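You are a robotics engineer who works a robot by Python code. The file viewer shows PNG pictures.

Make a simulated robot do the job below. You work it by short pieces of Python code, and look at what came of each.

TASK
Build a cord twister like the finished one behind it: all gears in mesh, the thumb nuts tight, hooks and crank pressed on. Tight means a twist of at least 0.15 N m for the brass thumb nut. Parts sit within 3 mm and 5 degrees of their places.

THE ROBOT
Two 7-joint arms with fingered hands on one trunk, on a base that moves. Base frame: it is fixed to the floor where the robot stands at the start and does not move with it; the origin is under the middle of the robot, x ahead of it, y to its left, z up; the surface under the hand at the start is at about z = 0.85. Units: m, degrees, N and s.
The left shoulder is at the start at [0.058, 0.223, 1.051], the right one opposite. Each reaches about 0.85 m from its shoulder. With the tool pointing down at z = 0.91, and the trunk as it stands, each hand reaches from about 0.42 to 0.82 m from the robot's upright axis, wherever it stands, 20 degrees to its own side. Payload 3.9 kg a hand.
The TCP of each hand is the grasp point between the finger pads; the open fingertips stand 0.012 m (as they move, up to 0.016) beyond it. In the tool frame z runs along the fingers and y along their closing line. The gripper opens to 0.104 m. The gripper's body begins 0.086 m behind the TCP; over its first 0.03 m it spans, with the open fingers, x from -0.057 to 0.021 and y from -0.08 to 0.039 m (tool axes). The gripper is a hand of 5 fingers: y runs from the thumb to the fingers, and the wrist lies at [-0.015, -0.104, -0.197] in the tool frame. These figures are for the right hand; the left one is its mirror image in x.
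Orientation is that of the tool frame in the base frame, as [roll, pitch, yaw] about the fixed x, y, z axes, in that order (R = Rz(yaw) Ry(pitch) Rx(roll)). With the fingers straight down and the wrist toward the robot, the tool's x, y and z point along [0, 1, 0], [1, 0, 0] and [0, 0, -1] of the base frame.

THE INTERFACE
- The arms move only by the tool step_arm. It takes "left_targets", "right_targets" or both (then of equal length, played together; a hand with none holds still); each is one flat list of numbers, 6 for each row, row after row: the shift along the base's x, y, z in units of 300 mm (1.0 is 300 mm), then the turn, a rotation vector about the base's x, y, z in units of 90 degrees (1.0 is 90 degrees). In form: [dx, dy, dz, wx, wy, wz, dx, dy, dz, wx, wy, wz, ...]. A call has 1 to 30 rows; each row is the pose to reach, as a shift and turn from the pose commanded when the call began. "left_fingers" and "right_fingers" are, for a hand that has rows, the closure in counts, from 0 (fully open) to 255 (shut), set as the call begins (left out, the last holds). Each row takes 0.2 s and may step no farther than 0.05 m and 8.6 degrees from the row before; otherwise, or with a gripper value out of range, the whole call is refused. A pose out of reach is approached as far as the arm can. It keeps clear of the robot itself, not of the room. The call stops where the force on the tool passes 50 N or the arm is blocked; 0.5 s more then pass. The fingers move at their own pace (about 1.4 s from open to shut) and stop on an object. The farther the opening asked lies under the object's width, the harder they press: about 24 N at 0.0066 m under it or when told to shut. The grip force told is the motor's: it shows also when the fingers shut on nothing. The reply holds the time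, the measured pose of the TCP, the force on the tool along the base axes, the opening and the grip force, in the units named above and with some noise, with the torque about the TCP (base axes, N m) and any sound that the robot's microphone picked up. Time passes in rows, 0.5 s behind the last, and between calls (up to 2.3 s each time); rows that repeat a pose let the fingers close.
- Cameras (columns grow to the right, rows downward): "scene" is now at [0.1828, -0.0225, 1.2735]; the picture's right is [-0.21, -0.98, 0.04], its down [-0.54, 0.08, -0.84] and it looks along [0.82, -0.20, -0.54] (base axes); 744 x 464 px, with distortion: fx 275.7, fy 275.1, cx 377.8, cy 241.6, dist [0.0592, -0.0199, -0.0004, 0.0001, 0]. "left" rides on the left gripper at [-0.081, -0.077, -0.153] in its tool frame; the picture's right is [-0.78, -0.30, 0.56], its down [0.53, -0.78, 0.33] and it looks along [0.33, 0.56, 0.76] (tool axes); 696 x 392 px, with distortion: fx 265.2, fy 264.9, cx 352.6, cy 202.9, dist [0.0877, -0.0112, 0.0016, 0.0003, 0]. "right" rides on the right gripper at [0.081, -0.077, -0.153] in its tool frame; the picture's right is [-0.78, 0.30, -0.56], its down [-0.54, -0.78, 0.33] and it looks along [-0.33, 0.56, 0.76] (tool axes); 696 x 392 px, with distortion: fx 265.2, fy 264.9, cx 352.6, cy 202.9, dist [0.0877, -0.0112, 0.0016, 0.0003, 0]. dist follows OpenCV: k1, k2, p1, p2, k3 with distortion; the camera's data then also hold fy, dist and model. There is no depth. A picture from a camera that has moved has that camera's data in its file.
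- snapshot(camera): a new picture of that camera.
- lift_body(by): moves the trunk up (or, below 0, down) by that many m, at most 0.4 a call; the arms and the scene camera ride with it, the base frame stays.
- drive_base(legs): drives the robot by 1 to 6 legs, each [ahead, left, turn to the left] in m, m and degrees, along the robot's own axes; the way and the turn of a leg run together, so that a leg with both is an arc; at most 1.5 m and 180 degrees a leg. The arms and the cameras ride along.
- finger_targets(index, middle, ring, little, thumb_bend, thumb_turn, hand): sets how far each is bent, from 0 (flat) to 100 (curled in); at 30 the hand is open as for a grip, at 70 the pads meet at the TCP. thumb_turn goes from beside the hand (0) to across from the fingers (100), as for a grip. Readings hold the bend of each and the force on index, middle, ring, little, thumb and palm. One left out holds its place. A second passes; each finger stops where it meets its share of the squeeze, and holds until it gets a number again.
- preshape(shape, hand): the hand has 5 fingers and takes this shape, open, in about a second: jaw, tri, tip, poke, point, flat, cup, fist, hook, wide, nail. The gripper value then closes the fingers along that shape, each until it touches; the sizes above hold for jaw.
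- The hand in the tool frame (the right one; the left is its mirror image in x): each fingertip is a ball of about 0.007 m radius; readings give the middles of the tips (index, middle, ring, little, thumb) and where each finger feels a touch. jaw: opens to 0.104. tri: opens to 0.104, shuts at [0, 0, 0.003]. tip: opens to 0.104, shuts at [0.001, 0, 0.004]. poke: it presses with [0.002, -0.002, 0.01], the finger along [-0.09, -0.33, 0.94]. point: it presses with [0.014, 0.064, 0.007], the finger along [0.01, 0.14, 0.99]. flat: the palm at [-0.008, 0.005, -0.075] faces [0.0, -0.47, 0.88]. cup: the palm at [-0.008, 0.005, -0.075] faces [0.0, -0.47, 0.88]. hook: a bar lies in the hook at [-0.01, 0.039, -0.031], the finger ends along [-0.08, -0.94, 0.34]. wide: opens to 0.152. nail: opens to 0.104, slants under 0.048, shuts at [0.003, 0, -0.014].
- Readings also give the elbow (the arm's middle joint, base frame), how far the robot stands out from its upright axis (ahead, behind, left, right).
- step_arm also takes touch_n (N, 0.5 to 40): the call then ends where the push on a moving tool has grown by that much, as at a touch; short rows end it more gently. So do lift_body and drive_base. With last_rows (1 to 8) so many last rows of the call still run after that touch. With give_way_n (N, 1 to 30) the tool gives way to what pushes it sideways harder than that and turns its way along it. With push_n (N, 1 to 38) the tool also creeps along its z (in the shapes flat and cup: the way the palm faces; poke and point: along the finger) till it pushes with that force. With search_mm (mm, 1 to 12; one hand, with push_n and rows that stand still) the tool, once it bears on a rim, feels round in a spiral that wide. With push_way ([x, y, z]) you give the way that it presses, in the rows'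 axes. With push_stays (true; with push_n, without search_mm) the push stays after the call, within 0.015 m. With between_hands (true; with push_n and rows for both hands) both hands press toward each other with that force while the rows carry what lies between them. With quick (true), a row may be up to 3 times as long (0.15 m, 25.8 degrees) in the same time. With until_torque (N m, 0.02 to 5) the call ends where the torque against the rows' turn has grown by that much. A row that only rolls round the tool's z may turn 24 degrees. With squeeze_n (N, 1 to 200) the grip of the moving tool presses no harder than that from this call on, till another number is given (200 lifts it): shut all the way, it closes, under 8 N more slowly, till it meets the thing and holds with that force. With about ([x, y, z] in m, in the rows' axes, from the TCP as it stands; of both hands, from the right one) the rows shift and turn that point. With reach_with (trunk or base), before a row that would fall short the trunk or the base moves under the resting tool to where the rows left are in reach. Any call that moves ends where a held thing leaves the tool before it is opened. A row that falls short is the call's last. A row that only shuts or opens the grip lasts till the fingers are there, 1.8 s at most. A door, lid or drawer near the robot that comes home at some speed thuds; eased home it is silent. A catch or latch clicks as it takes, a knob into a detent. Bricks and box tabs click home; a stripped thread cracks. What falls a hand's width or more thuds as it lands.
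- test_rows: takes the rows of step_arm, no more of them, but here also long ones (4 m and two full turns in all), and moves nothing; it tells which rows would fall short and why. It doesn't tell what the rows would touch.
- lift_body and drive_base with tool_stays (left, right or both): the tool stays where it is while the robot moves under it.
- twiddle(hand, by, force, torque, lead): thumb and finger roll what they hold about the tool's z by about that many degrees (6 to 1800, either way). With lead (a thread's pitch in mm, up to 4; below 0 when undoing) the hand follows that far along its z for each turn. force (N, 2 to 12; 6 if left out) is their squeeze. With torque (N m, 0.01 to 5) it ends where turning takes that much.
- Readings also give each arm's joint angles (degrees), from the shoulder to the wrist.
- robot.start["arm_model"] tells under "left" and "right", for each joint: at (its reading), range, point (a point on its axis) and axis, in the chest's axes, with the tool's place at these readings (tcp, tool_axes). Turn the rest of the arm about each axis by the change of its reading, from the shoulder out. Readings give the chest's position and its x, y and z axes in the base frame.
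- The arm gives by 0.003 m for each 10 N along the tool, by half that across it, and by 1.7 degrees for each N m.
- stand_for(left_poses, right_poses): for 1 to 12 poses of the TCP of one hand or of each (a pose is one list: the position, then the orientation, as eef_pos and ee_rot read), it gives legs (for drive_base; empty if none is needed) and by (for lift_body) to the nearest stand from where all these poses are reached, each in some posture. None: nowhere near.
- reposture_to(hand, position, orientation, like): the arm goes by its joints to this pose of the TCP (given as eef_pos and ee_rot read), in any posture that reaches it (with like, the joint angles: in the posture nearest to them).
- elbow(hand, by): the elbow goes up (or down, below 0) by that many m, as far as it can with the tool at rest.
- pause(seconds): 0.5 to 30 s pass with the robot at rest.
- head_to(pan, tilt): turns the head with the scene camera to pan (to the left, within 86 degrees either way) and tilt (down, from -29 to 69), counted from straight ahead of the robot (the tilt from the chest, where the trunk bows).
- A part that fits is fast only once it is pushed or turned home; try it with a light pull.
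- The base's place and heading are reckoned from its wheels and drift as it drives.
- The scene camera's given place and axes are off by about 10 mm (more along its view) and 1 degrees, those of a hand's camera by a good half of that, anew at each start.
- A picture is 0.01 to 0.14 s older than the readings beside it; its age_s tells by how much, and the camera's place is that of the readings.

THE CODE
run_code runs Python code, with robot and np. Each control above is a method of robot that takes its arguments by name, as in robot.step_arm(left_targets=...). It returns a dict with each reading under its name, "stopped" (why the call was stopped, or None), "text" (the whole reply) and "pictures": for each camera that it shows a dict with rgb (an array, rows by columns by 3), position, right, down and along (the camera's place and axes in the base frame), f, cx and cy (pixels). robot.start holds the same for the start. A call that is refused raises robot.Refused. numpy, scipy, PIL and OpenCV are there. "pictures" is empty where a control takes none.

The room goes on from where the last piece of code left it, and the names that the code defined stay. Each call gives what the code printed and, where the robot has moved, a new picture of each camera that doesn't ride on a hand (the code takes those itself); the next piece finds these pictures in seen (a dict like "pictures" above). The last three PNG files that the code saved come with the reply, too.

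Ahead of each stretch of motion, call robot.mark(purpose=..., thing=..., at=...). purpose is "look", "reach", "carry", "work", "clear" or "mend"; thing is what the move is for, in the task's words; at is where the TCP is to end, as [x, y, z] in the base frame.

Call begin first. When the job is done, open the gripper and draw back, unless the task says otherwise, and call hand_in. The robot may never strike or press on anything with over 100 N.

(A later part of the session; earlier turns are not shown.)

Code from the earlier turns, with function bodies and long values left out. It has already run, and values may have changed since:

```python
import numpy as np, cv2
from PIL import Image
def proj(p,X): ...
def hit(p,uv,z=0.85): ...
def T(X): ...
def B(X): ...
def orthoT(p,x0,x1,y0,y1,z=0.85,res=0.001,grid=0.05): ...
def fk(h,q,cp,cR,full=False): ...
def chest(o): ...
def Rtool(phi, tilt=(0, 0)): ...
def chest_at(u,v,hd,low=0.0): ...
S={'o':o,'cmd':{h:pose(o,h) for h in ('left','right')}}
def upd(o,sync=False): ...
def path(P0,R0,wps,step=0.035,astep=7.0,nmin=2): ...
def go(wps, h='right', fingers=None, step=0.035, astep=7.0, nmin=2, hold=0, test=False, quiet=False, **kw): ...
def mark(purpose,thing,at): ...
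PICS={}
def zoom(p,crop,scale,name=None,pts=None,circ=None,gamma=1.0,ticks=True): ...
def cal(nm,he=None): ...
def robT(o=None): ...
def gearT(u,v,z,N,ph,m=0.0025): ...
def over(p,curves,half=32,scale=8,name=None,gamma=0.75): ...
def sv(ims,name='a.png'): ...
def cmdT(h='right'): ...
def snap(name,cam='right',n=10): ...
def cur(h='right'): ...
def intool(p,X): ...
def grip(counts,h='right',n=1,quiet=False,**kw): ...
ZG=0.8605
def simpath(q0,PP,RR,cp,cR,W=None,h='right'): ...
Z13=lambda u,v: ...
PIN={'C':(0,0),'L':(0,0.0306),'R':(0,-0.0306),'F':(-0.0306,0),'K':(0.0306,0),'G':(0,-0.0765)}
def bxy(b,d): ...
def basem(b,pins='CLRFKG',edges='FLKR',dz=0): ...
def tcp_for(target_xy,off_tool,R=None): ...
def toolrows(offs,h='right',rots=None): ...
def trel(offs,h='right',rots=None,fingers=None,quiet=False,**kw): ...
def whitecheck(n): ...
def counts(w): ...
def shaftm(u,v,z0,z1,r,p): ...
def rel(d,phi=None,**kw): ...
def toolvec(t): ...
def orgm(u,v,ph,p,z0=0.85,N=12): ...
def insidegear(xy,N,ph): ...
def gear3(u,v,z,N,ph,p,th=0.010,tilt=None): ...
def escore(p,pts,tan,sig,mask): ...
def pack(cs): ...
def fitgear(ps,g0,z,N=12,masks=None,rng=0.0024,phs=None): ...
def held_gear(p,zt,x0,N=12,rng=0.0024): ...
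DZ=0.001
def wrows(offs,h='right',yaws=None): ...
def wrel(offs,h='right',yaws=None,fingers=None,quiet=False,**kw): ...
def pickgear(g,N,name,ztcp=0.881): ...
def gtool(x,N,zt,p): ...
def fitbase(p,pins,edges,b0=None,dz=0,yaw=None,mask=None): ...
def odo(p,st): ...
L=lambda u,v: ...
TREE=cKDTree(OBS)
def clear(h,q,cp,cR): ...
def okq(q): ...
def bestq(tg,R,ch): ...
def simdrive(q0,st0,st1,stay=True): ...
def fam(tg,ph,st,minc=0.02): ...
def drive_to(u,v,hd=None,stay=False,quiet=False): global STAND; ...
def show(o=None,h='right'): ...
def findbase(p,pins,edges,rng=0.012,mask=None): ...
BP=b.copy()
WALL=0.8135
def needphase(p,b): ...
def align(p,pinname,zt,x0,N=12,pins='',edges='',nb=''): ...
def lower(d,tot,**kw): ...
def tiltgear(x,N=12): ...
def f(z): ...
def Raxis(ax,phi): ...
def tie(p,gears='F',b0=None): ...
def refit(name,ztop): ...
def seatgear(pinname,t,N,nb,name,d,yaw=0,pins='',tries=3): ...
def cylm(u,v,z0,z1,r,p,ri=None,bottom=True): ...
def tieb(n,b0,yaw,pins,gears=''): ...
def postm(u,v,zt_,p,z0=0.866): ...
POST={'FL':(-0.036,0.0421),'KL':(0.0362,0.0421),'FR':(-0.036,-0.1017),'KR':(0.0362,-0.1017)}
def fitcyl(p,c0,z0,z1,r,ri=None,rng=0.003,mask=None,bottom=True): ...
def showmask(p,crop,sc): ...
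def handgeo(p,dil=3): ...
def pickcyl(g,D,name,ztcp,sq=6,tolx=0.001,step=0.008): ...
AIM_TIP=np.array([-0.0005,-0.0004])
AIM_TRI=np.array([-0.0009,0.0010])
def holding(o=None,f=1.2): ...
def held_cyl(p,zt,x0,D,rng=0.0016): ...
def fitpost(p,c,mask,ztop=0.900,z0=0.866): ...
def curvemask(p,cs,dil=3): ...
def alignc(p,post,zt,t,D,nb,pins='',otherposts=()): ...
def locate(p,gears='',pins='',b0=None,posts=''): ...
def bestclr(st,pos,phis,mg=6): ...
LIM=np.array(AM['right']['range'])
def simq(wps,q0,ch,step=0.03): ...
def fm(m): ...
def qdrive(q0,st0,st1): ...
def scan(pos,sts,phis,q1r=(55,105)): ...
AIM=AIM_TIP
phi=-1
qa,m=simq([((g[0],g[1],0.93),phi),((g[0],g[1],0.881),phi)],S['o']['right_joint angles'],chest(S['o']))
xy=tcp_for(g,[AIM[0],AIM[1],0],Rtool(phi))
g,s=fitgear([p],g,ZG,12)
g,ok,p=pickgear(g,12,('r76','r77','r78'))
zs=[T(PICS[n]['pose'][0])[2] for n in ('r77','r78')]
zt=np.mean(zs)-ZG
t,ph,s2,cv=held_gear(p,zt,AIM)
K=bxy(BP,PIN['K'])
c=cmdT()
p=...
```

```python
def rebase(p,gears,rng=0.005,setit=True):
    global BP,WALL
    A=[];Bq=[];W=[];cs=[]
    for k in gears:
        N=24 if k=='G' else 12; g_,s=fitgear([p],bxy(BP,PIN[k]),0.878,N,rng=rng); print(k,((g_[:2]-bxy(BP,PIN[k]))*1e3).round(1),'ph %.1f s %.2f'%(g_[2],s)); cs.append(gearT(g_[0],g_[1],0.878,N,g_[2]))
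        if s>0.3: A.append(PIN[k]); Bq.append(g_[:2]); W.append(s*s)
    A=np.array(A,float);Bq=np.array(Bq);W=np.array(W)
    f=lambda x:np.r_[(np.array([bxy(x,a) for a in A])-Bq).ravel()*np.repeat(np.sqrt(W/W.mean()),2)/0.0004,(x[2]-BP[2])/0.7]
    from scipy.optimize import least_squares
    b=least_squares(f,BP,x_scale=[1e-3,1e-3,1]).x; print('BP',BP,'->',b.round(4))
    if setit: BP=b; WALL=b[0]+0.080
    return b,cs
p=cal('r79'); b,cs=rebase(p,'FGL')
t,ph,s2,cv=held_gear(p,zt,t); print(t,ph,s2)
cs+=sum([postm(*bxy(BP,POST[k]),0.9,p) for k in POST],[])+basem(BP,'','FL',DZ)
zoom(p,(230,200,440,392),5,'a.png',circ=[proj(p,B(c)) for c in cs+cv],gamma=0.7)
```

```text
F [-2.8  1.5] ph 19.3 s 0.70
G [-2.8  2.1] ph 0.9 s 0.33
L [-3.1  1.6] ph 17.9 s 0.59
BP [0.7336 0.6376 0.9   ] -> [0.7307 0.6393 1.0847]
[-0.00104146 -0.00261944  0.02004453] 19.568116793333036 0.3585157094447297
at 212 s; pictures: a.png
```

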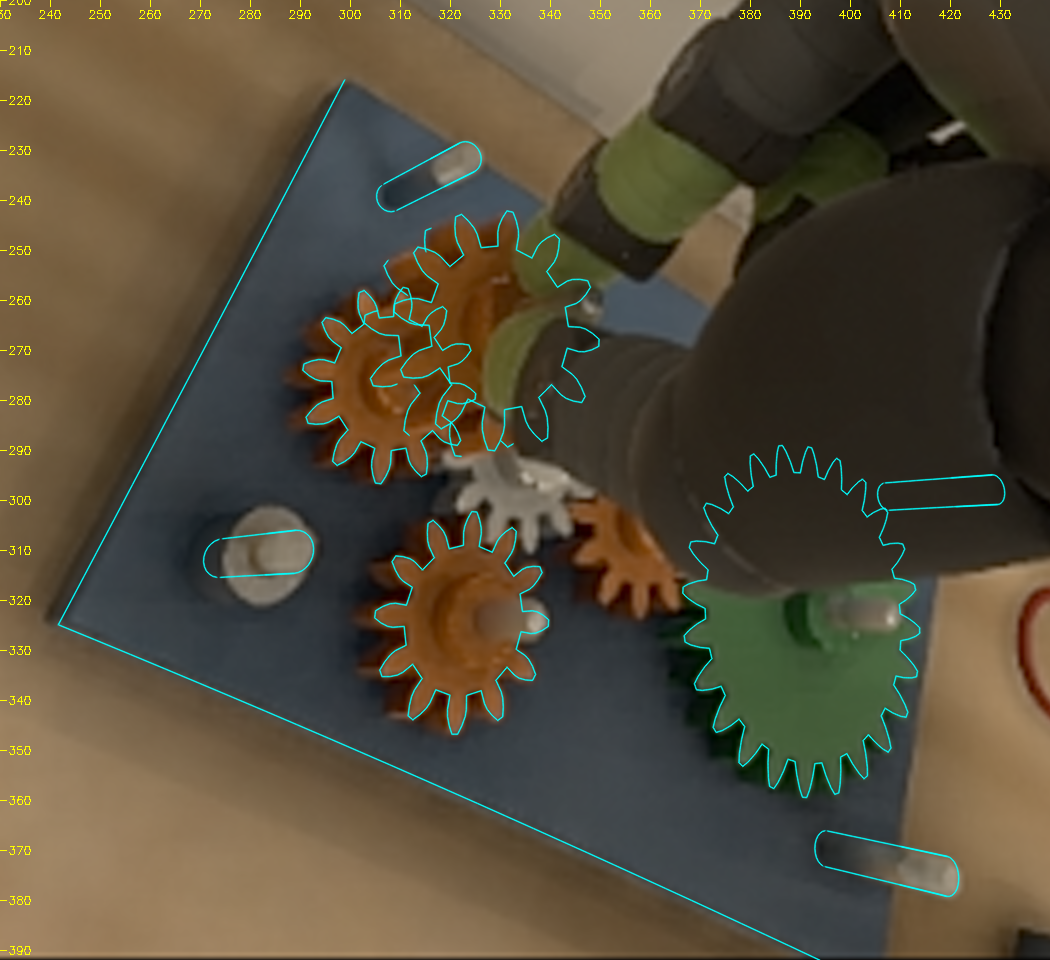

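```python
K=bxy(BP,PIN['K']); phi=1.0; xy=tcp_for(K,t,Rtool(phi)); print(xy,WALL-xy[0])
mark('carry','orange gear',(xy[0],xy[1],0.8985))
o=go([((xy[0]-0.008,xy[1]+0.008,0.945),phi),((xy[0],xy[1],0.93),phi),((xy[0],xy[1],0.917),phi)],step=0.012,astep=4)
p=snap('r80'); d,t,ph,b,cs=align(p,'K',zt,t,12,'','','LF')
zoom(p,(255,200,400,360),6,'a.png',circ=[proj(p,B(c)) for c in cs],gamma=0.7)
```

```text
[0.76369864 0.6409428 ] 0.047004579886453124
pos [0.7641 0.6448 0.9164] read [-0.4  1.4  0.9] cmd [-0.4 -3.9  0.6] phi 1.1 z [-0.003  0.001] F [-0.3 -0.3  0. ] M [-0.03 -0.01 -0.01] open 0.0001 ff [6.3, 0.1, 0.0, 0.0, 6.5, 0.0]
  q [52, 86, -75, 89, -133, 62, -89] clr 0.093 fore elb [0.565 0.366 1.233] t 214.0
base [0.732  0.6412]  L[1.2 1.8] ph18.1 s0.68 F[1.4 2. ] ph19.3 s0.69 | held [-0.001  -0.0029  0.02  ] phase 19.2 0.4 bottom z 0.8864 MOVE mm [ 1.2  -2.05]
at 214 s; pictures: scene, a.png
```

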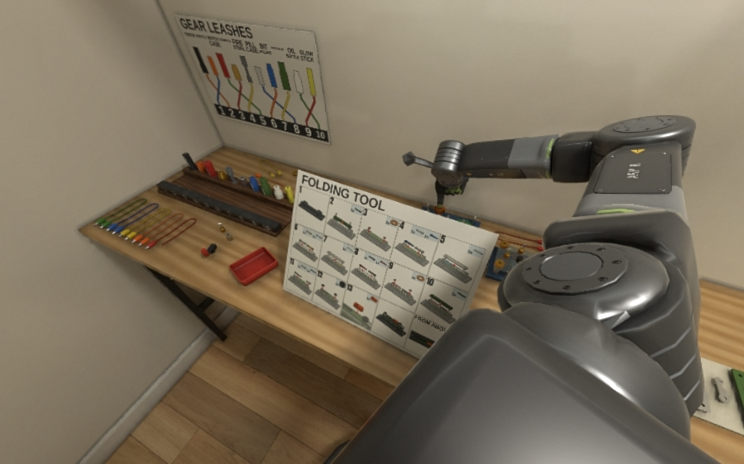

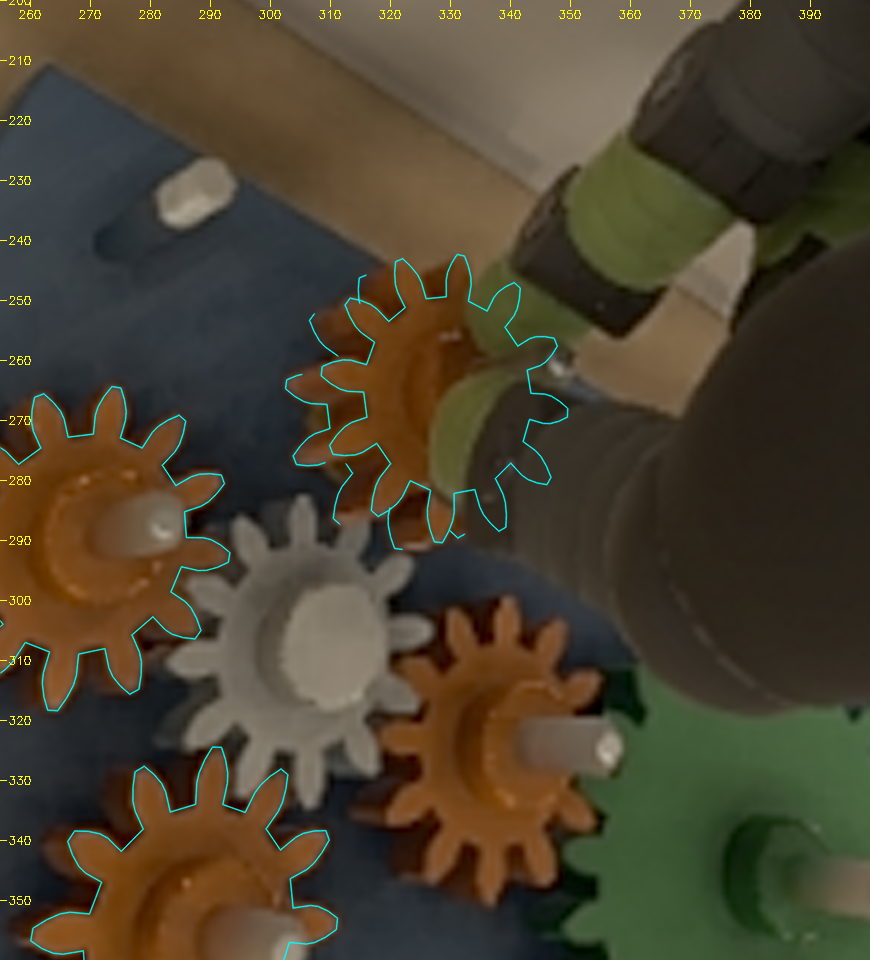

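```python
BP=b.copy(); print(needphase(p,b))
d,t,ph,b=seatgear('K',t,12,'LF','r81',d,yaw=0,tries=1)
```

```text
(18.726118416991127, array([ 0.73199972,  0.6410095 , 28.44332722]), 0.7630796473876663)
base [0.7315 0.641 ]  L[-0.6 -0.4] ph18.2 s0.68 F[-0.4 -0. ] ph19.2 s0.68 | held [-0.001  -0.0029  0.02  ] phase 19.0 0.4 bottom z 0.8786 MOVE mm [-1.16  1.63]
base [0.7316 0.6414]  L[-0.5  0.2] ph18.2 s0.68 F[-0.4  0.4] ph19.3 s0.68 | held [-0.001  -0.0028  0.02  ] phase 19.0 0.41 bottom z 0.8790 MOVE mm [-0.57  0.27]
pos [0.7638 0.6426 0.905 ] read [-0.4  1.6  0.1] cmd [-0.1  0.5  0. ] phi 1.0 z [-0.003  0.   ] F [ 0.5 -0.1  1.3] M [ 0.    0.   -0.01] open 0.0001 ff [6.7, 0.0, 0.0, 0.1, 6.2, 0.1]
  q [51, 85, -76, 88, -134, 60, -88] clr 0.09 fore elb [0.565 0.368 1.23 ] t 217.1
  STOPPED: stopped in row 6 (right hand): the force on the tool changed by as much as was asked; the commanded pose now l
[[0.0004, -0.0001, 0.0045], None, None, None, [0.0, -0.0052, 0.004]]
base [0.7311 0.6412]  L[-1.  -0.2] ph18.3 s0.67 F[-0.8  0.2] ph19.4 s0.68 | held [-0.0009 -0.0025  0.02  ] phase 19.7 0.43 bottom z 0.8750 MOVE mm [0.26 0.08]
at 217 s; pictures: scene, a.png
```

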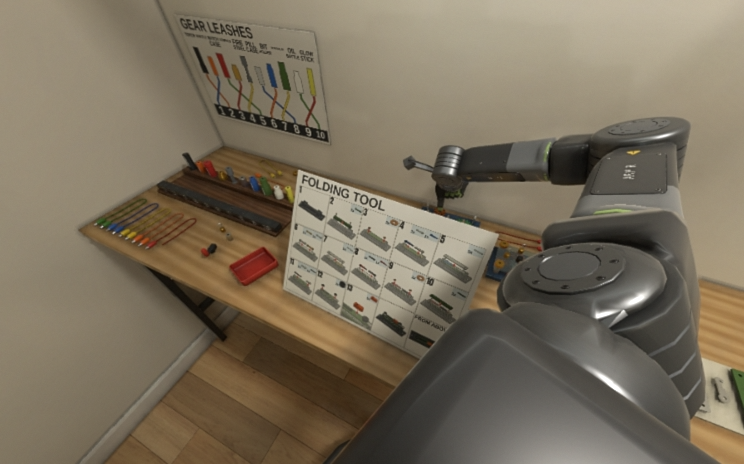

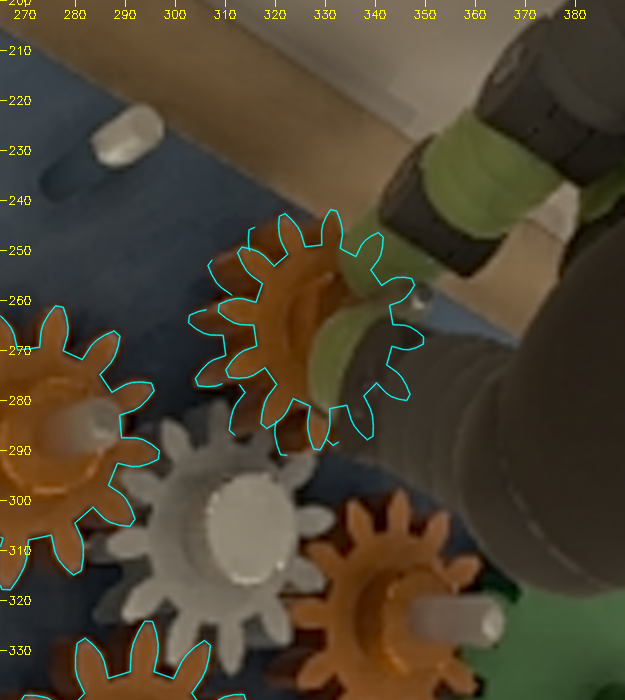

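```python
G=lambda:cur()[2]-zt-0.01
o=lower([0.0002,0.0],G()-0.867,touch_n=2.5); print(o.get('right_touch'))
p=snap('r82'); d,t,ph,b,cs=align(p,'K',zt,t,12,'','','LF')
zoom(p,(265,200,390,340),6,'a.png',circ=[proj(p,B(c)) for c in cs],gamma=0.7)
```

```text
pos [0.7649 0.6421 0.9052] read [-0.1  1.5 -0. ] cmd [-0.   0.5 -0. ] phi 1.0 z [-0.003  0.001] F [0.8 0.5 2. ] M [-0.01  0.02  0.01] open 0.0001 ff [6.0, 0.1, 0.0, 0.0, 6.2, 0.0]
  q [51, 85, -76, 88, -134, 60, -88] clr 0.091 fore elb [0.565 0.367 1.23 ] t 218.5
  STOPPED: stopped in row 4 (right hand): the force on the tool changed by as much as was asked; the commanded pose now l
[[0.0014, 0.0003, 0.0042], None, None, None, [0.0, -0.0066, 0.0023]]
base [0.7316 0.6404]  L[-0.5 -0.9] ph18.1 s0.68 F[-0.3 -0.6] ph19.4 s0.67 | held [-0.0012 -0.0034  0.02  ] phase 17.6 0.42 bottom z 0.8752 MOVE mm [0.62 0.16]
at 219 s; pictures: scene, a.png
```

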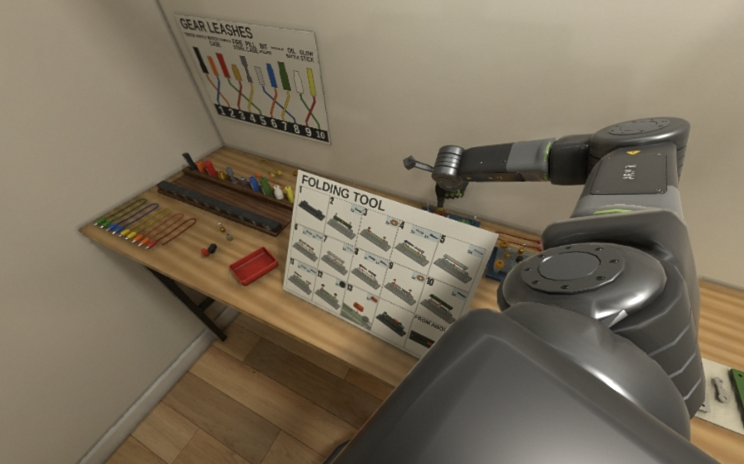

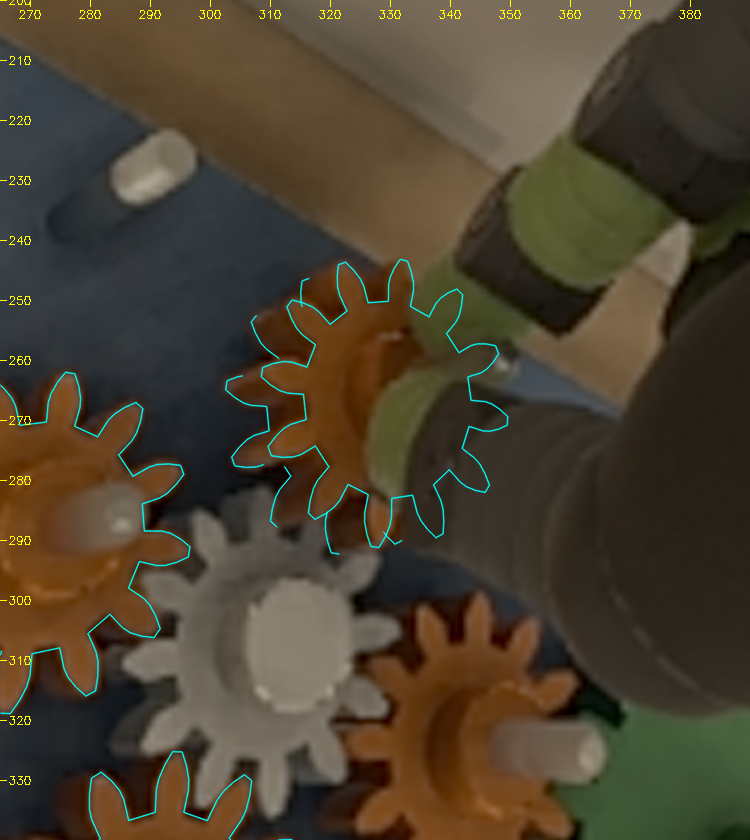

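```python
o=wrel([(0.0003,0,0.001),(0.0009,-0.0003,0.0015)],quiet=True)
p=snap('r83'); d,t,ph,b,cs=align(p,'K',zt,t,12,'','','LF'); show()
zoom(p,(265,200,390,340),6,'a.png',circ=[proj(p,B(c)) for c in cs],gamma=0.7)
```

```text
base [0.7319 0.64  ]  L[-0.2 -1.3] ph18.4 s0.68 F[-0.2 -1.1] ph19.3 s0.67 | held [-0.0013 -0.0035  0.02  ] phase 16.9 0.41 bottom z 0.8758 MOVE mm [ 0.34 -0.88]
pos [0.7654 0.6428 0.9059] read [-0.   0.6  1.3] cmd [ 0.3 -0.5  0.8] phi 1.0 z [-0.003  0.   ] F [-0.6  0.3  0.1] M [ 0.01 -0.04  0.  ] open 0.0001 ff [6.4, 0.1, 0.0, 0.0, 6.4, 0.0]
  q [51, 85, -76, 88, -134, 60, -88] clr 0.091 fore elb [0.565 0.368 1.23 ] t 219.4
at 219 s; pictures: scene, a.png
```

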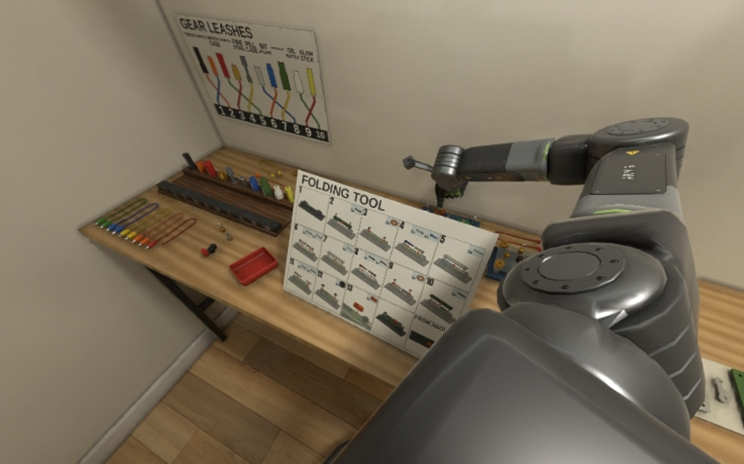

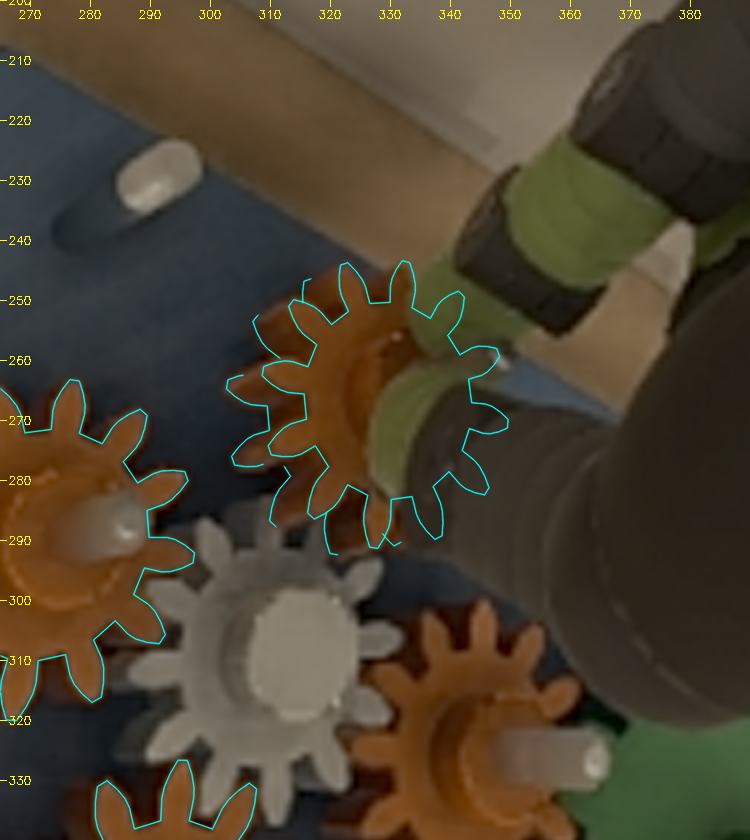

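```python
dd=(0.0007,-0.0011); zs=[-0.0003,0,0.001,0.002,0.003,0.0045,0.006,0.0075,0.0088]
o=wrel([(dd[0],dd[1],-z) for z in zs],yaws=[1.0]*len(zs),touch_n=2.5); print(o.get('right_touch'))
p=snap('r84'); d,t,ph,b,cs=align(p,'K',zt,t,12,'','','LF')
zoom(p,(265,200,390,340),6,'a.png',circ=[proj(p,B(c)) for c in cs],gamma=0.7)
```

```text
pos [0.7663 0.6412 0.8972] read [-0.   1.1  0.3] cmd [ 0.1 -0.1  0.7] phi 2.1 z [ 0.    -0.008] F [ 0.1 -0.2  0.3] M [ 0.01 -0.    0.  ] open 0.0001 ff [4.7, 0.0, 0.0, 0.0, 4.6, 0.0]
  q [50, 84, -76, 87, -135, 59, -88] clr 0.089 fore elb [0.565 0.369 1.228] t 221.5
[[0.0009, -0.0011, 0.0042], None, None, None, [-0.0004, -0.0062, 0.0034]]
base [0.7315 0.6407]  L[-0.6 -0.6] ph18.2 s0.67 F[-0.4 -0.3] ph19.3 s0.63 | held [-0.0009 -0.0036  0.02  ] phase 17.3 0.42 bottom z 0.8671 MOVE mm [-0.84  1.2 ]
at 222 s; pictures: scene, a.png
```

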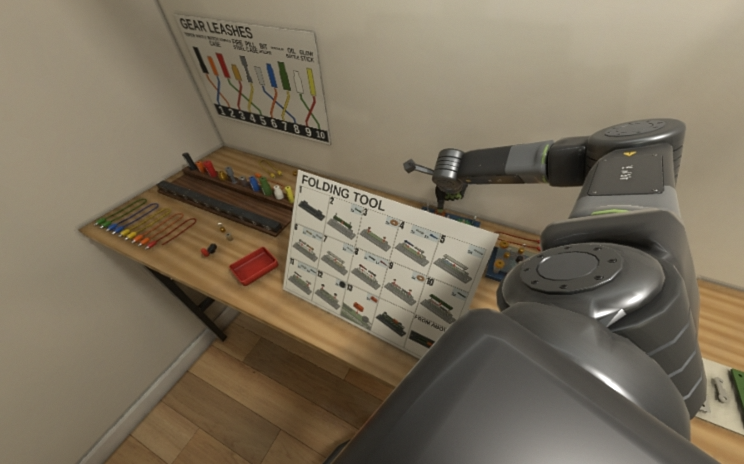

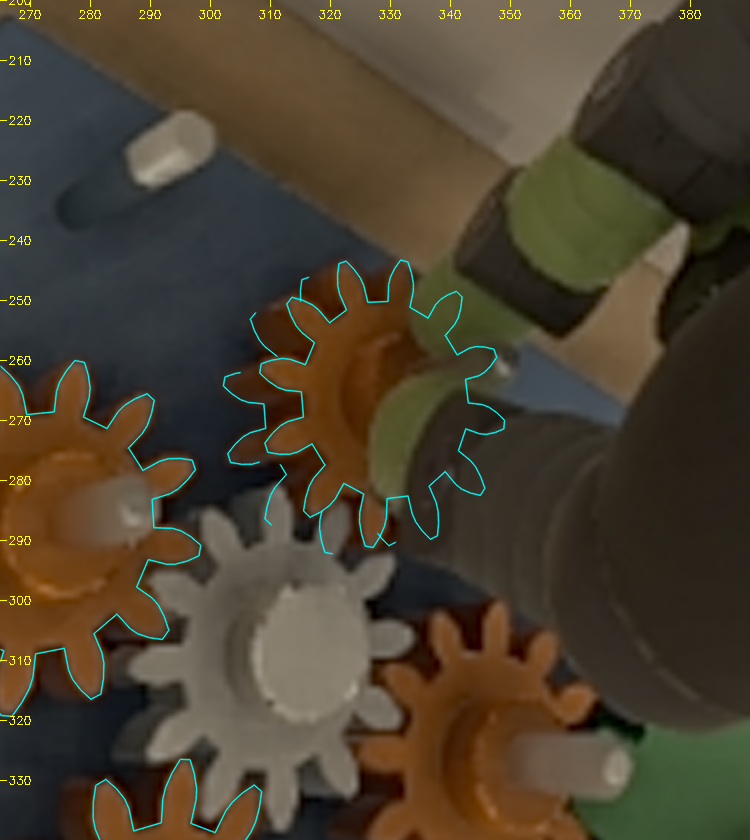

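```python
c=cur(); mark('clear','orange gear',(c[0]-0.02,c[1],0.96))
o=grip(counts(0.014),quiet=True); print(o['right_fingertips'],o['right_finger forces'])
c=cmdT(); o=go([(c+[0,0,0.022],None),(c+[-0.012,0.004,0.045],None),(c+[-0.04,0.015,0.065],0)],step=0.016)
p=snap('r85'); b,cs=rebase(p,'LFKC',0.003,False)
zoom(p,(230,200,440,392),5,'a.png',circ=[proj(p,B(c)) for c in cs],gamma=0.7)
```

```text
[[-0.0001, 0.0139, 0.0039], [-0.0086, -0.0043, -0.0474], [-0.025, -0.0068, -0.0559], [-0.0367, -0.0084, -0.063], [0.0003, -0.0153, 0.0028]] [0.0, 0.0, 0.1, 0.0, 0.0, 0.0]
pos [0.7257 0.656  0.9628] read [-0.9  1.1 -0.4] cmd [0.7 0.2 0.1] phi 0.2 z [ 0.006 -0.004] F [-0.1  0.2 -0.9] M [-0.02 -0.01 -0.01] open 0.0149 ff [0.0, 0.1, 0.1, 0.1, 0.1, 0.0]
  q [55, 88, -71, 100, -133, 73, -86] clr 0.089 fore elb [0.562 0.356 1.244] t 224.9
L [-1.3 -0.3] ph 18.2 s 0.70
F [-1.2 -0.2] ph 19.5 s 0.70
K [-1.5 -0.5] ph 18.8 s 0.70
C [-1.6 -0.2] ph 27.4 s 0.77
BP [0.73201679 0.64116374 1.08472282] -> [0.7306 0.6409 0.8868]
at 225 s; pictures: scene, a.png
```

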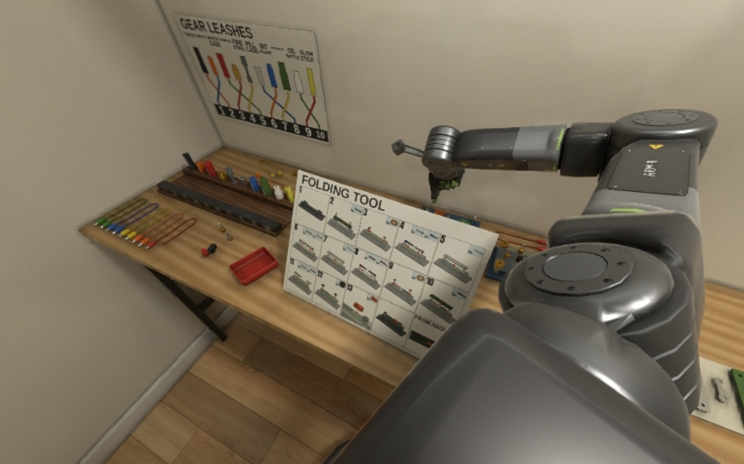

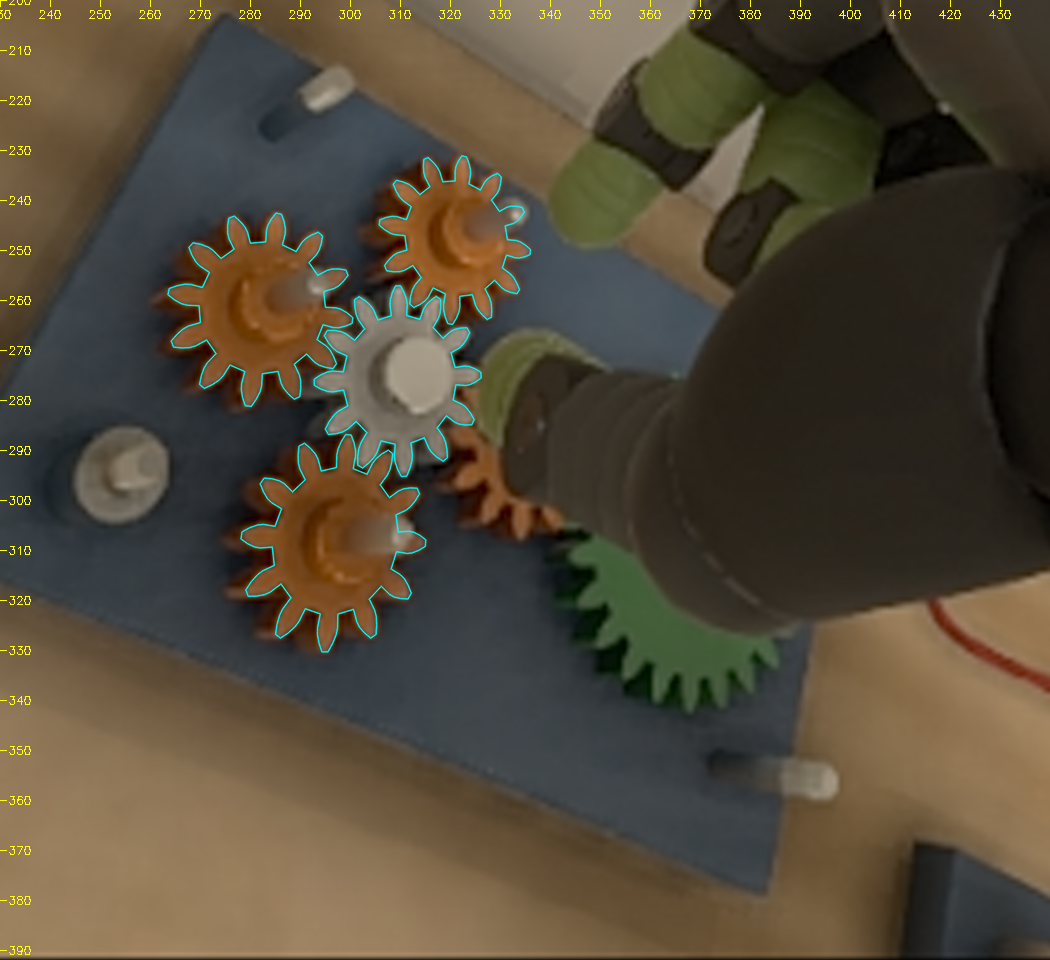

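```python
BP=b.copy(); WALL=BP[0]+0.080
s1=PICS['s75']
for k,(uv,z) in dict(or4=((406.7,212),0.86),N3=((440,230),0.858),N4=((392.5,200),0.858),H3=((424.7,222.3),0.858),S2=((435.5,249),0.87),S4=((436.5,267.3),0.87),S3=((349.5,281.6),0.87),H4=((337.7,273.6),0.858),crk_hub=((335,295),0.866),crk_h=((332.5,303),0.89),rackFR=((400,282),0.85),rackKR=((419.5,240),0.875),yel=((408.5,224),0.94)).items():
    print(k,T(hit(s1,[uv],z)[0]).round(4))
CARD=[(0.328,0.496,0.85),(0.349,0.917,0.85),(0.50,0.91,1.116),(0.479,0.488,1.116),(0.328,0.496,0.85)]
cs=[proj(s1,B(np.linspace(a,b_,20))) for a,b_ in zip(CARD[:-1],CARD[1:])]
zoom(s1,(380,170,580,370),5,'a.png',circ=cs)
print(TREE.data.shape)
```

```text
or4 [0.7481 1.127  0.86  ]
N3 [0.716  1.0077 0.858 ]
N4 [0.7866 1.1922 0.858 ]
H3 [0.7288 1.0601 0.858 ]
S2 [0.6268 0.997  0.87  ]
S4 [0.5667 0.9764 0.87  ]
S3 [0.4317 1.1627 0.87  ]
H4 [0.4476 1.2076 0.858 ]
crk_hub [0.3851 1.1778 0.866 ]
crk_h [0.3533 1.1625 0.89  ]
rackFR [0.4966 1.0503 0.85  ]
rackKR [0.6359 1.0473 0.875 ]
yel [0.6194 1.0803 0.94  ]
(3468, 3)
at 225 s; pictures: a.png
```

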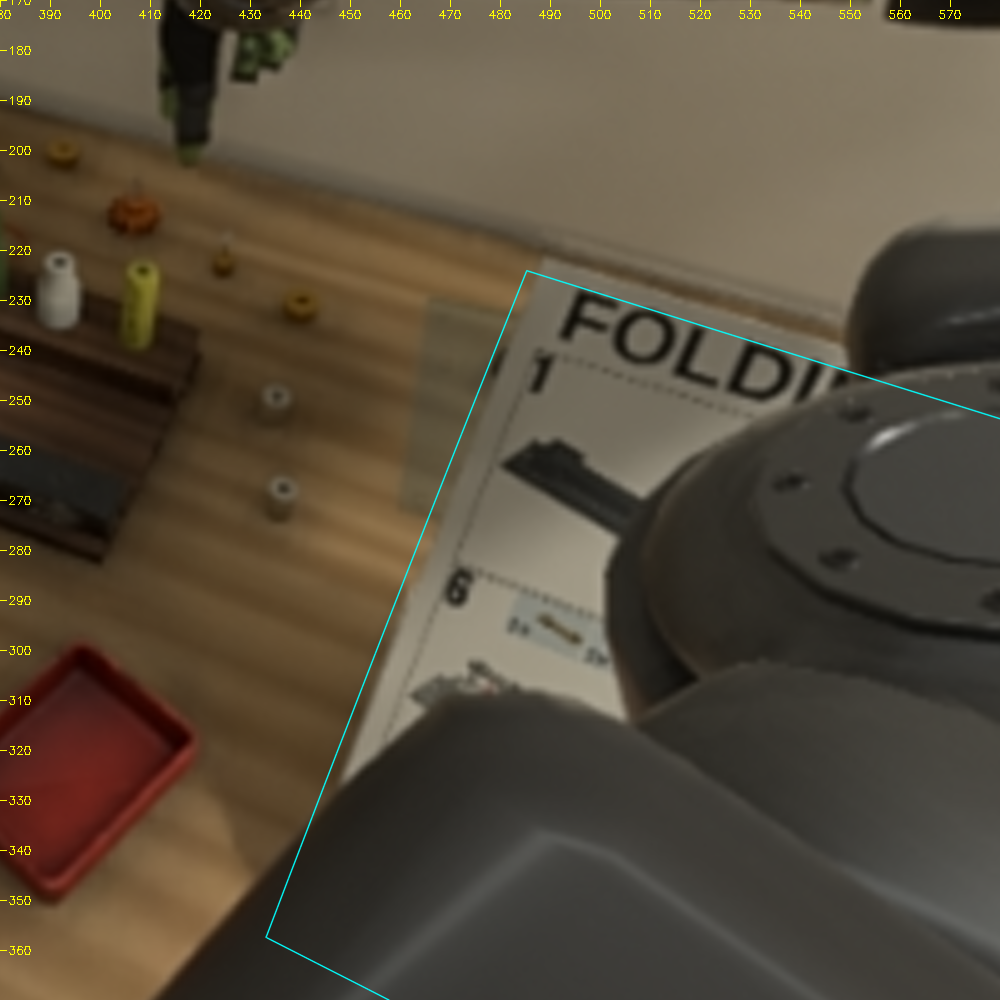

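```python
S2=np.array([0.617,1.0]); S4=np.array([0.557,0.98]); S3=np.array([0.425,1.165])
def simq(wps,q0,ch,step=0.03,keys=('upper','fore','cam','hand')):
    P0,R0=fk('right',q0,*ch); u_,_,v_=np.linalg.svd(R0); R0=u_@v_
    W=[(B(w[0]),w[1] if isinstance(w[1],np.ndarray) else Rtool(w[1])) for w in wps]
    PP,RR=path(P0,R0,W,step,5); Q=simpath(q0,PP,RR,*ch); worst=(9,''); err=0; cc={}
    for P,q in zip(PP,Q):
        c,el=clear('right',q,*ch); cc={k:min(v,cc.get(k,9)) for k,v in c.items()}; c={k:c[k] for k in keys}; worst=min(worst,(min(c.values()),min(c,key=c.get))); err=max(err,np.linalg.norm(fk('right',q,*ch)[0]-P))
    mg=np.minimum(Q-LIM[:,0],LIM[:,1]-Q).min(0)
    return Q[-1],dict(c=worst[0],w=worst[1],err=round(err,3),j=int(mg.argmin()+1),mg=int(mg.min()),q6=int(np.abs(Q[:,5]).min()),dq=int(np.abs(np.diff(np.vstack([q0,Q]),axis=0)).max()),all=cc)
def fa(m): return fm(m)+' '+' '.join('%s%d'%(k[:2],v*1e3) for k,v in m['all'].items())
q0=np.array(S['o']['right_joint angles'])
for nm,g in (('S2',S2),('S4',S4)):
  for st in [(0.03,0.75,70),(0.03,0.85,70),(0.03,0.95,70),(-0.05,0.95,60),(0.03,0.85,85)]:
    ch=chest_at(*st)
    for phi in (-90,-75,-60,85):
        qa,m=simq([((0.68,1.0,1.0),phi*0.7),((g[0],g[1],0.96),phi),((g[0],g[1],0.868),phi)],q0,ch); print(nm,st,phi,qa.round(0),fa(m))
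```

```text
S2 (0.03, 0.75, 70) -90 [ 73.  43. -99.  51. -94. 103. -12.] 0.007f e0.000 j6:1 q6:76 dq9 up13 fo7 ha12 ca59 fi5 wa68
S2 (0.03, 0.75, 70) -75 [  72.   46.  -96.   60. -104.  102.  -19.] 0.004f e0.000 j6:1 q6:76 dq9 up14 fo4 ha19 ca59 fi7 wa90
S2 (0.03, 0.75, 70) -60 [  69.   50.  -91.   69. -114.  102.  -27.] -0.003f e0.000 j6:1 q6:76 dq9 up10 fo-3 ha27 ca59 fi10 wa112
S2 (0.03, 0.75, 70) 85 [  77.   79. -111.   93. -104.   19. -171.] 0.003c e0.060 j7:1 q6:19 dq40 up63 fo48 ha49 ca3 fi12 wa120
S2 (0.03, 0.85, 70) -90 [  73.   62. -101.   77.  -95.   99.   -4.] 0.012h e0.000 j6:1 q6:75 dq9 up39 fo38 ha12 ca59 fi5 wa68
S2 (0.03, 0.85, 70) -75 [  70.   64.  -98.   84. -105.  100.  -12.] 0.019h e0.000 j6:1 q6:75 dq9 up36 fo28 ha19 ca59 fi7 wa90
S2 (0.03, 0.85, 70) -60 [  61.   67.  -87.   91. -116.  101.  -22.] 0.013f e0.000 j6:1 q6:75 dq9 up26 fo13 ha27 ca59 fi10 wa112
S2 (0.03, 0.85, 70) 85 [  23.   94.  -66.  104. -110.   10. -169.] -0.001c e0.016 j7:3 q6:10 dq40 up76 fo40 ha50 ca-1 fi12 wa120
S2 (0.03, 0.95, 70) -90 [  56.   78.  -85.   93. -101.   99.   -3.] 0.012h e0.000 j6:1 q6:74 dq10 up45 fo43 ha12 ca59 fi5 wa68
S2 (0.03, 0.95, 70) -75 [  47.   80.  -77.   99. -111.   99.  -12.] 0.019h e0.000 j6:3 q6:74 dq7 up42 fo31 ha19 ca59 fi7 wa91
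S2 (0.03, 0.95, 70) -60 [  47.   82.  -79.  105. -119.   95.  -20.] 0.022f e0.000 j6:8 q6:74 dq8 up48 fo22 ha27 ca59 fi10 wa111
S2 (0.03, 0.95, 70) 85 [  -9.  108.  -58.  102. -122.  -18. -151.] 0.002c e0.028 j7:1 q6:1 dq36 up78 fo23 ha29 ca2 fi12 wa122
S2 (-0.05, 0.95, 60) -90 [  67.   59.  -90.   64. -107.  101.  -23.] -0.009f e0.000 j6:2 q6:75 dq9 up15 fo-9 ha12 ca59 fi5 wa66
S2 (-0.05, 0.95, 60) -75 [  57.   62.  -77.   73. -120.  102.  -33.] -0.027f e0.000 j6:1 q6:75 dq9 up2 fo-27 ha19 ca59 fi7 wa87
S2 (-0.05, 0.95, 60) -60 [  50.   65.  -69.   81. -129.   99.  -43.] -0.035f e0.000 j6:4 q6:76 dq7 up-1 fo-35 ha27 ca59 fi10 wa112
S2 (-0.05, 0.95, 60) 85 [   5.   97.  -37.  105. -110.   23. -170.] -0.018f e0.072 j7:1 q6:22 dq46 up79 fo-18 ha-5 ca31 fi26 wa141
S2 (0.03, 0.85, 85) -90 [ 49.  85. -82.  89. -93.  94.  -0.] 0.012h e0.000 j6:5 q6:73 dq6 up60 fo58 ha12 ca59 fi5 wa68
S2 (0.03, 0.85, 85) -75 [  49.   86.  -82.   95. -102.   93.   -8.] 0.019h e0.000 j6:8 q6:73 dq7 up63 fo50 ha19 ca59 fi7 wa90
S2 (0.03, 0.85, 85) -60 [  48.   88.  -84.  101. -111.   91.  -15.] 0.027h e0.000 j6:11 q6:73 dq7 up68 fo40 ha27 ca59 fi10 wa112
S2 (0.03, 0.85, 85) 85 [  14.  109.  -84.  104. -105.  -17. -162.] 0.006c e0.012 j7:2 q6:2 dq26 up83 fo56 ha49 ca6 fi12 wa121
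S4 (0.03, 0.75, 70) -90 [  77.   49. -106.   71.  -88.  100.    3.] 0.002f e0.000 j6:1 q6:76 dq10 up31 fo2 ha45 ca60 fi25 wa70
S4 (0.03, 0.75, 70) -75 [  75.   50. -103.   78.  -98.  101.   -5.] -0.008f e0.000 j6:1 q6:76 dq11 up29 fo-8 ha47 ca59 fi26 wa91
S4 (0.03, 0.75, 70) -60 [  72.   52.  -99.   85. -108.  102.  -14.] -0.023f e0.000 j6:1 q6:76 dq11 up23 fo-23 ha51 ca65 fi30 wa112
S4 (0.03, 0.75, 70) 85 [  46.   83.  -79.  104. -118.   24. -160.] -0.022c e0.000 j7:4 q6:23 dq6 up53 fo15 ha22 ca-22 fi30 wa121
S4 (0.03, 0.85, 70) -90 [  78.   65. -110.   92.  -91.   96.    8.] 0.023f e0.000 j6:1 q6:75 dq9 up46 fo23 ha45 ca60 fi25 wa70
S4 (0.03, 0.85, 70) -75 [  75.   66. -106.   98. -101.   98.    0.] 0.009f e0.000 j6:1 q6:75 dq11 up47 fo9 ha47 ca59 fi26 wa90
S4 (0.03, 0.85, 70) -60 [  68.   68.  -99.  104. -112.  100.   -9.] -0.009f e0.000 j6:1 q6:75 dq12 up38 fo-9 ha51 ca65 fi30 wa112
S4 (0.03, 0.85, 70) 85 [  27.   98.  -73.  112. -130.    9. -149.] -0.022c e0.000 j7:2 q6:0 dq41 up76 fo13 ha22 ca-22 fi30 wa121
S4 (0.03, 0.95, 70) -90 [  46.   82.  -78.  107. -101.   98.    8.] 0.018f e0.000 j6:1 q6:74 dq9 up47 fo18 ha45 ca60 fi25 wa69
S4 (0.03, 0.95, 70) -75 [  46.   82.  -80.  112. -110.   98.   -1.] 0.008f e0.000 j6:4 q6:74 dq11 up48 fo8 ha47 ca59 fi26 wa89
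S4 (0.03, 0.95, 70) -60 [  46.   84.  -82.  117. -119.   97.   -9.] -0.003f e0.000 j6:6 q6:74 dq10 up52 fo-3 ha51 ca65 fi30 wa107
S4 (0.03, 0.95, 70) 85 [  33.  108.  -94.  115. -113.   -7. -171.] -0.022c e0.013 j7:1 q6:6 dq37 up77 fo8 ha22 ca-22 fi30 wa116
S4 (-0.05, 0.95, 60) -90 [  69.   66.  -97.   83. -103.  100.  -10.] -0.014f e0.000 j6:1 q6:75 dq11 up29 fo-14 ha45 ca60 fi25 wa68
S4 (-0.05, 0.95, 60) -75 [  60.   68.  -86.   90. -114.  101.  -20.] -0.023f e0.000 j6:1 q6:75 dq12 up19 fo-23 ha47 ca59 fi26 wa91
S4 (-0.05, 0.95, 60) -60 [  47.   70.  -71.   97. -127.  102.  -31.] -0.024f e0.000 j6:2 q6:75 dq9 up8 fo-24 ha51 ca65 fi30 wa111
S4 (-0.05, 0.95, 60) 85 [  10.   98.  -59.  106. -117.    2. -169.] -0.047f e0.054 j7:3 q6:1 dq46 up79 fo-47 ha-38 ca-23 fi31 wa141
S4 (0.03, 0.85, 85) -90 [ 49.  88. -84. 103. -93.  92.  11.] 0.037f e0.000 j6:5 q6:73 dq9 up67 fo37 ha45 ca60 fi25 wa70
S4 (0.03, 0.85, 85) -75 [  48.   88.  -85.  108. -102.   93.    4.] 0.026f e0.000 j6:7 q6:73 dq10 up67 fo26 ha47 ca59 fi26 wa90
S4 (0.03, 0.85, 85) -60 [  47.   89.  -86.  114. -111.   93.   -4.] 0.014f e0.000 j6:9 q6:73 dq10 up70 fo14 ha51 ca65 fi30 wa111
S4 (0.03, 0.85, 85) 85 [  74.  119. -124.  116. -118.    7. -168.] -0.022c e0.006 j7:1 q6:3 dq18 up83 fo10 ha22 ca-22 fi30 wa119
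at 225 s; pictures: none, as the robot has not moved
```

```python
st0=tuple(robT()); ch0=chest(S['o'])
qh,m=simq([((0.715,0.60,0.975),-35)],q0,ch0); print(qh.round(0),fa(m))
for st in [(0.03,0.76,85),(0.03,0.80,85),(0.03,0.84,80),(0.03,0.76,90)]:
    print(st); q=simdrive(qh,st0,st,False); ch=chest_at(*st)
    for nm,g,phi in (('S2',S2,-55),('S4',S4,-80)):
        qa,m=simq([((g[0]+0.02,g[1]-0.01,0.945),phi+8),((g[0],g[1],0.90),phi),((g[0],g[1],0.868),phi)],q,ch); print('  ',nm,phi,qa.round(0),fa(m))
```

```text
[  56.   87.  -70.  100. -126.   95.  -60.] 0.087f e0.000 j6:20 q6:74 dq3 up109 fo87 ha95 ca130 fi132 wa91
(0.03, 0.76, 85)
  drive end [  56.   87.  -70.  100. -126.   95.  -60.] tcp [0.666 1.027 0.978] phi -20 elbow [0.581 0.754 1.245] worst (0.049, 'fing') err 0.000 margin j6 20 min|q6| 95
   S2 -55 [  48.   75.  -74.   89. -116.   99.  -23.] 0.015f e0.000 j6:10 q6:96 dq5 up32 fo15 ha30 ca59 fi12 wa145
   S4 -80 [  47.   74.  -73.   92. -100.  104.    3.] 0.006f e0.000 j6:3 q6:96 dq5 up28 fo6 ha46 ca59 fi26 wa156
(0.03, 0.8, 85)
  drive end [  56.   87.  -70.  100. -126.   95.  -60.] tcp [0.666 1.067 0.978] phi -20 elbow [0.581 0.794 1.245] worst (0.031, 'fing') err 0.000 margin j6 20 min|q6| 95
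   S2 -55 [  47.   81.  -78.   96. -114.   95.  -21.] 0.024f e0.000 j6:14 q6:95 dq5 up50 fo24 ha30 ca59 fi12 wa145
   S4 -80 [ 47.  80. -77.  99. -99.  99.   5.] 0.017f e0.000 j6:6 q6:96 dq5 up46 fo17 ha46 ca59 fi26 wa156
(0.03, 0.84, 80)
  drive end [  56.   87.  -70.  100. -126.   95.  -60.] tcp [0.687 1.05  0.978] phi -25 elbow [0.578 0.786 1.245] worst (0.051, 'fing') err 0.000 margin j6 20 min|q6| 95
   S2 -55 [  47.   80.  -77.   99. -117.   96.  -21.] 0.022f e0.000 j6:13 q6:96 dq6 up46 fo22 ha30 ca59 fi12 wa140
   S4 -80 [  47.   79.  -77.  102. -102.  100.    5.] 0.015f e0.000 j6:6 q6:96 dq6 up42 fo15 ha46 ca59 fi26 wa142
(0.03, 0.76, 90)
  drive end [  56.   87.  -70.  100. -126.   95.  -60.] tcp [0.641 1.081 0.978] phi -15 elbow [0.58  0.802 1.245] worst (0.021, 'fing') err 0.000 margin j6 20 min|q6| 95
   S2 -55 [  48.   83.  -79.   92. -111.   94.  -21.] 0.025f e0.000 j6:15 q6:94 dq5 up53 fo25 ha30 ca59 fi12 wa145
   S4 -80 [ 47.  82. -78.  95. -96.  98.   5.] 0.018f e0.000 j6:8 q6:96 dq5 up50 fo18 ha46 ca59 fi21 wa156
at 225 s; pictures: none, as the robot has not moved
```

```python
AIM=AIM_TRI; mark('reach','spacer',(S2[0],S2[1],0.868))
o=go([((0.705,0.585,0.975),-40)],step=0.03,astep=8)
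o=upd(robot.preshape(shape='tri',hand='right'))
st=(0.03,0.83,84); q=simdrive(S['o']['right_joint angles'],robT(),st,False)
qa,m=simq([((S2[0]+0.02,S2[1]-0.01,0.945),-48),((S2[0],S2[1],0.90),-55),((S2[0],S2[1],0.868),-55)],q,chest_at(*st)); print(qa.round(0),fa(m))
o=drive_to(*st)
p=snap('r86'); Image.fromarray(cv2.resize(p['rgb'],None,fx=2,fy=2,interpolation=cv2.INTER_CUBIC)).save('b.png')
Image.fromarray(orthoT(p,0.45,0.86,0.8,1.25,0.86,0.0005)).save('a.png')
```

```text
pos [0.7052 0.5833 0.9737] read [ 0.4  1.  -0.2] cmd [-0.2  1.7  1.3] phi -39.9 z [ 0.    -0.003] F [-0.3 -0.3 -0.1] M [-0.04  0.02  0.  ] open 0.0149 ff [0.0, 0.1, 0.1, 0.0, 0.1, 0.0]
  q [54, 89, -69, 102, -124, 97, -55] clr 0.089 fore elb [0.561 0.351 1.248] t 226.7
  drive end [  54.   89.  -69.  102. -124.   97.  -55.] tcp [0.665 1.067 0.976] phi -26 elbow [0.581 0.807 1.25 ] worst (0.03, 'fing') err 0.000 margin j6 18 min|q6| 97
[  46.   84.  -79.  100. -114.   93.  -19.] 0.029f e0.000 j6:16 q6:93 dq5 up57 fo29 ha30 ca59 fi12 wa143
robot [ 0.041  0.831 83.9  ] took 3.0
pos [0.6745 1.0683 0.974 ] read [-0.8  0.7 -0.9] cmd [-0.3  0.2 -0.3] phi -26.0 z [ 0.002 -0.003] F [ 0.7  0.2 -0.1] M [-0.01  0.01 -0.01] open 0.0969 ff [0.0, 0.0, 0.0, 0.0, 0.1, 0.0]
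  q [54, 89, -69, 102, -124, 97, -55] clr 0.036 fing elb [0.591 0.809 1.249] t 230.6
at 231 s; pictures: scene, b.png, a.png
```

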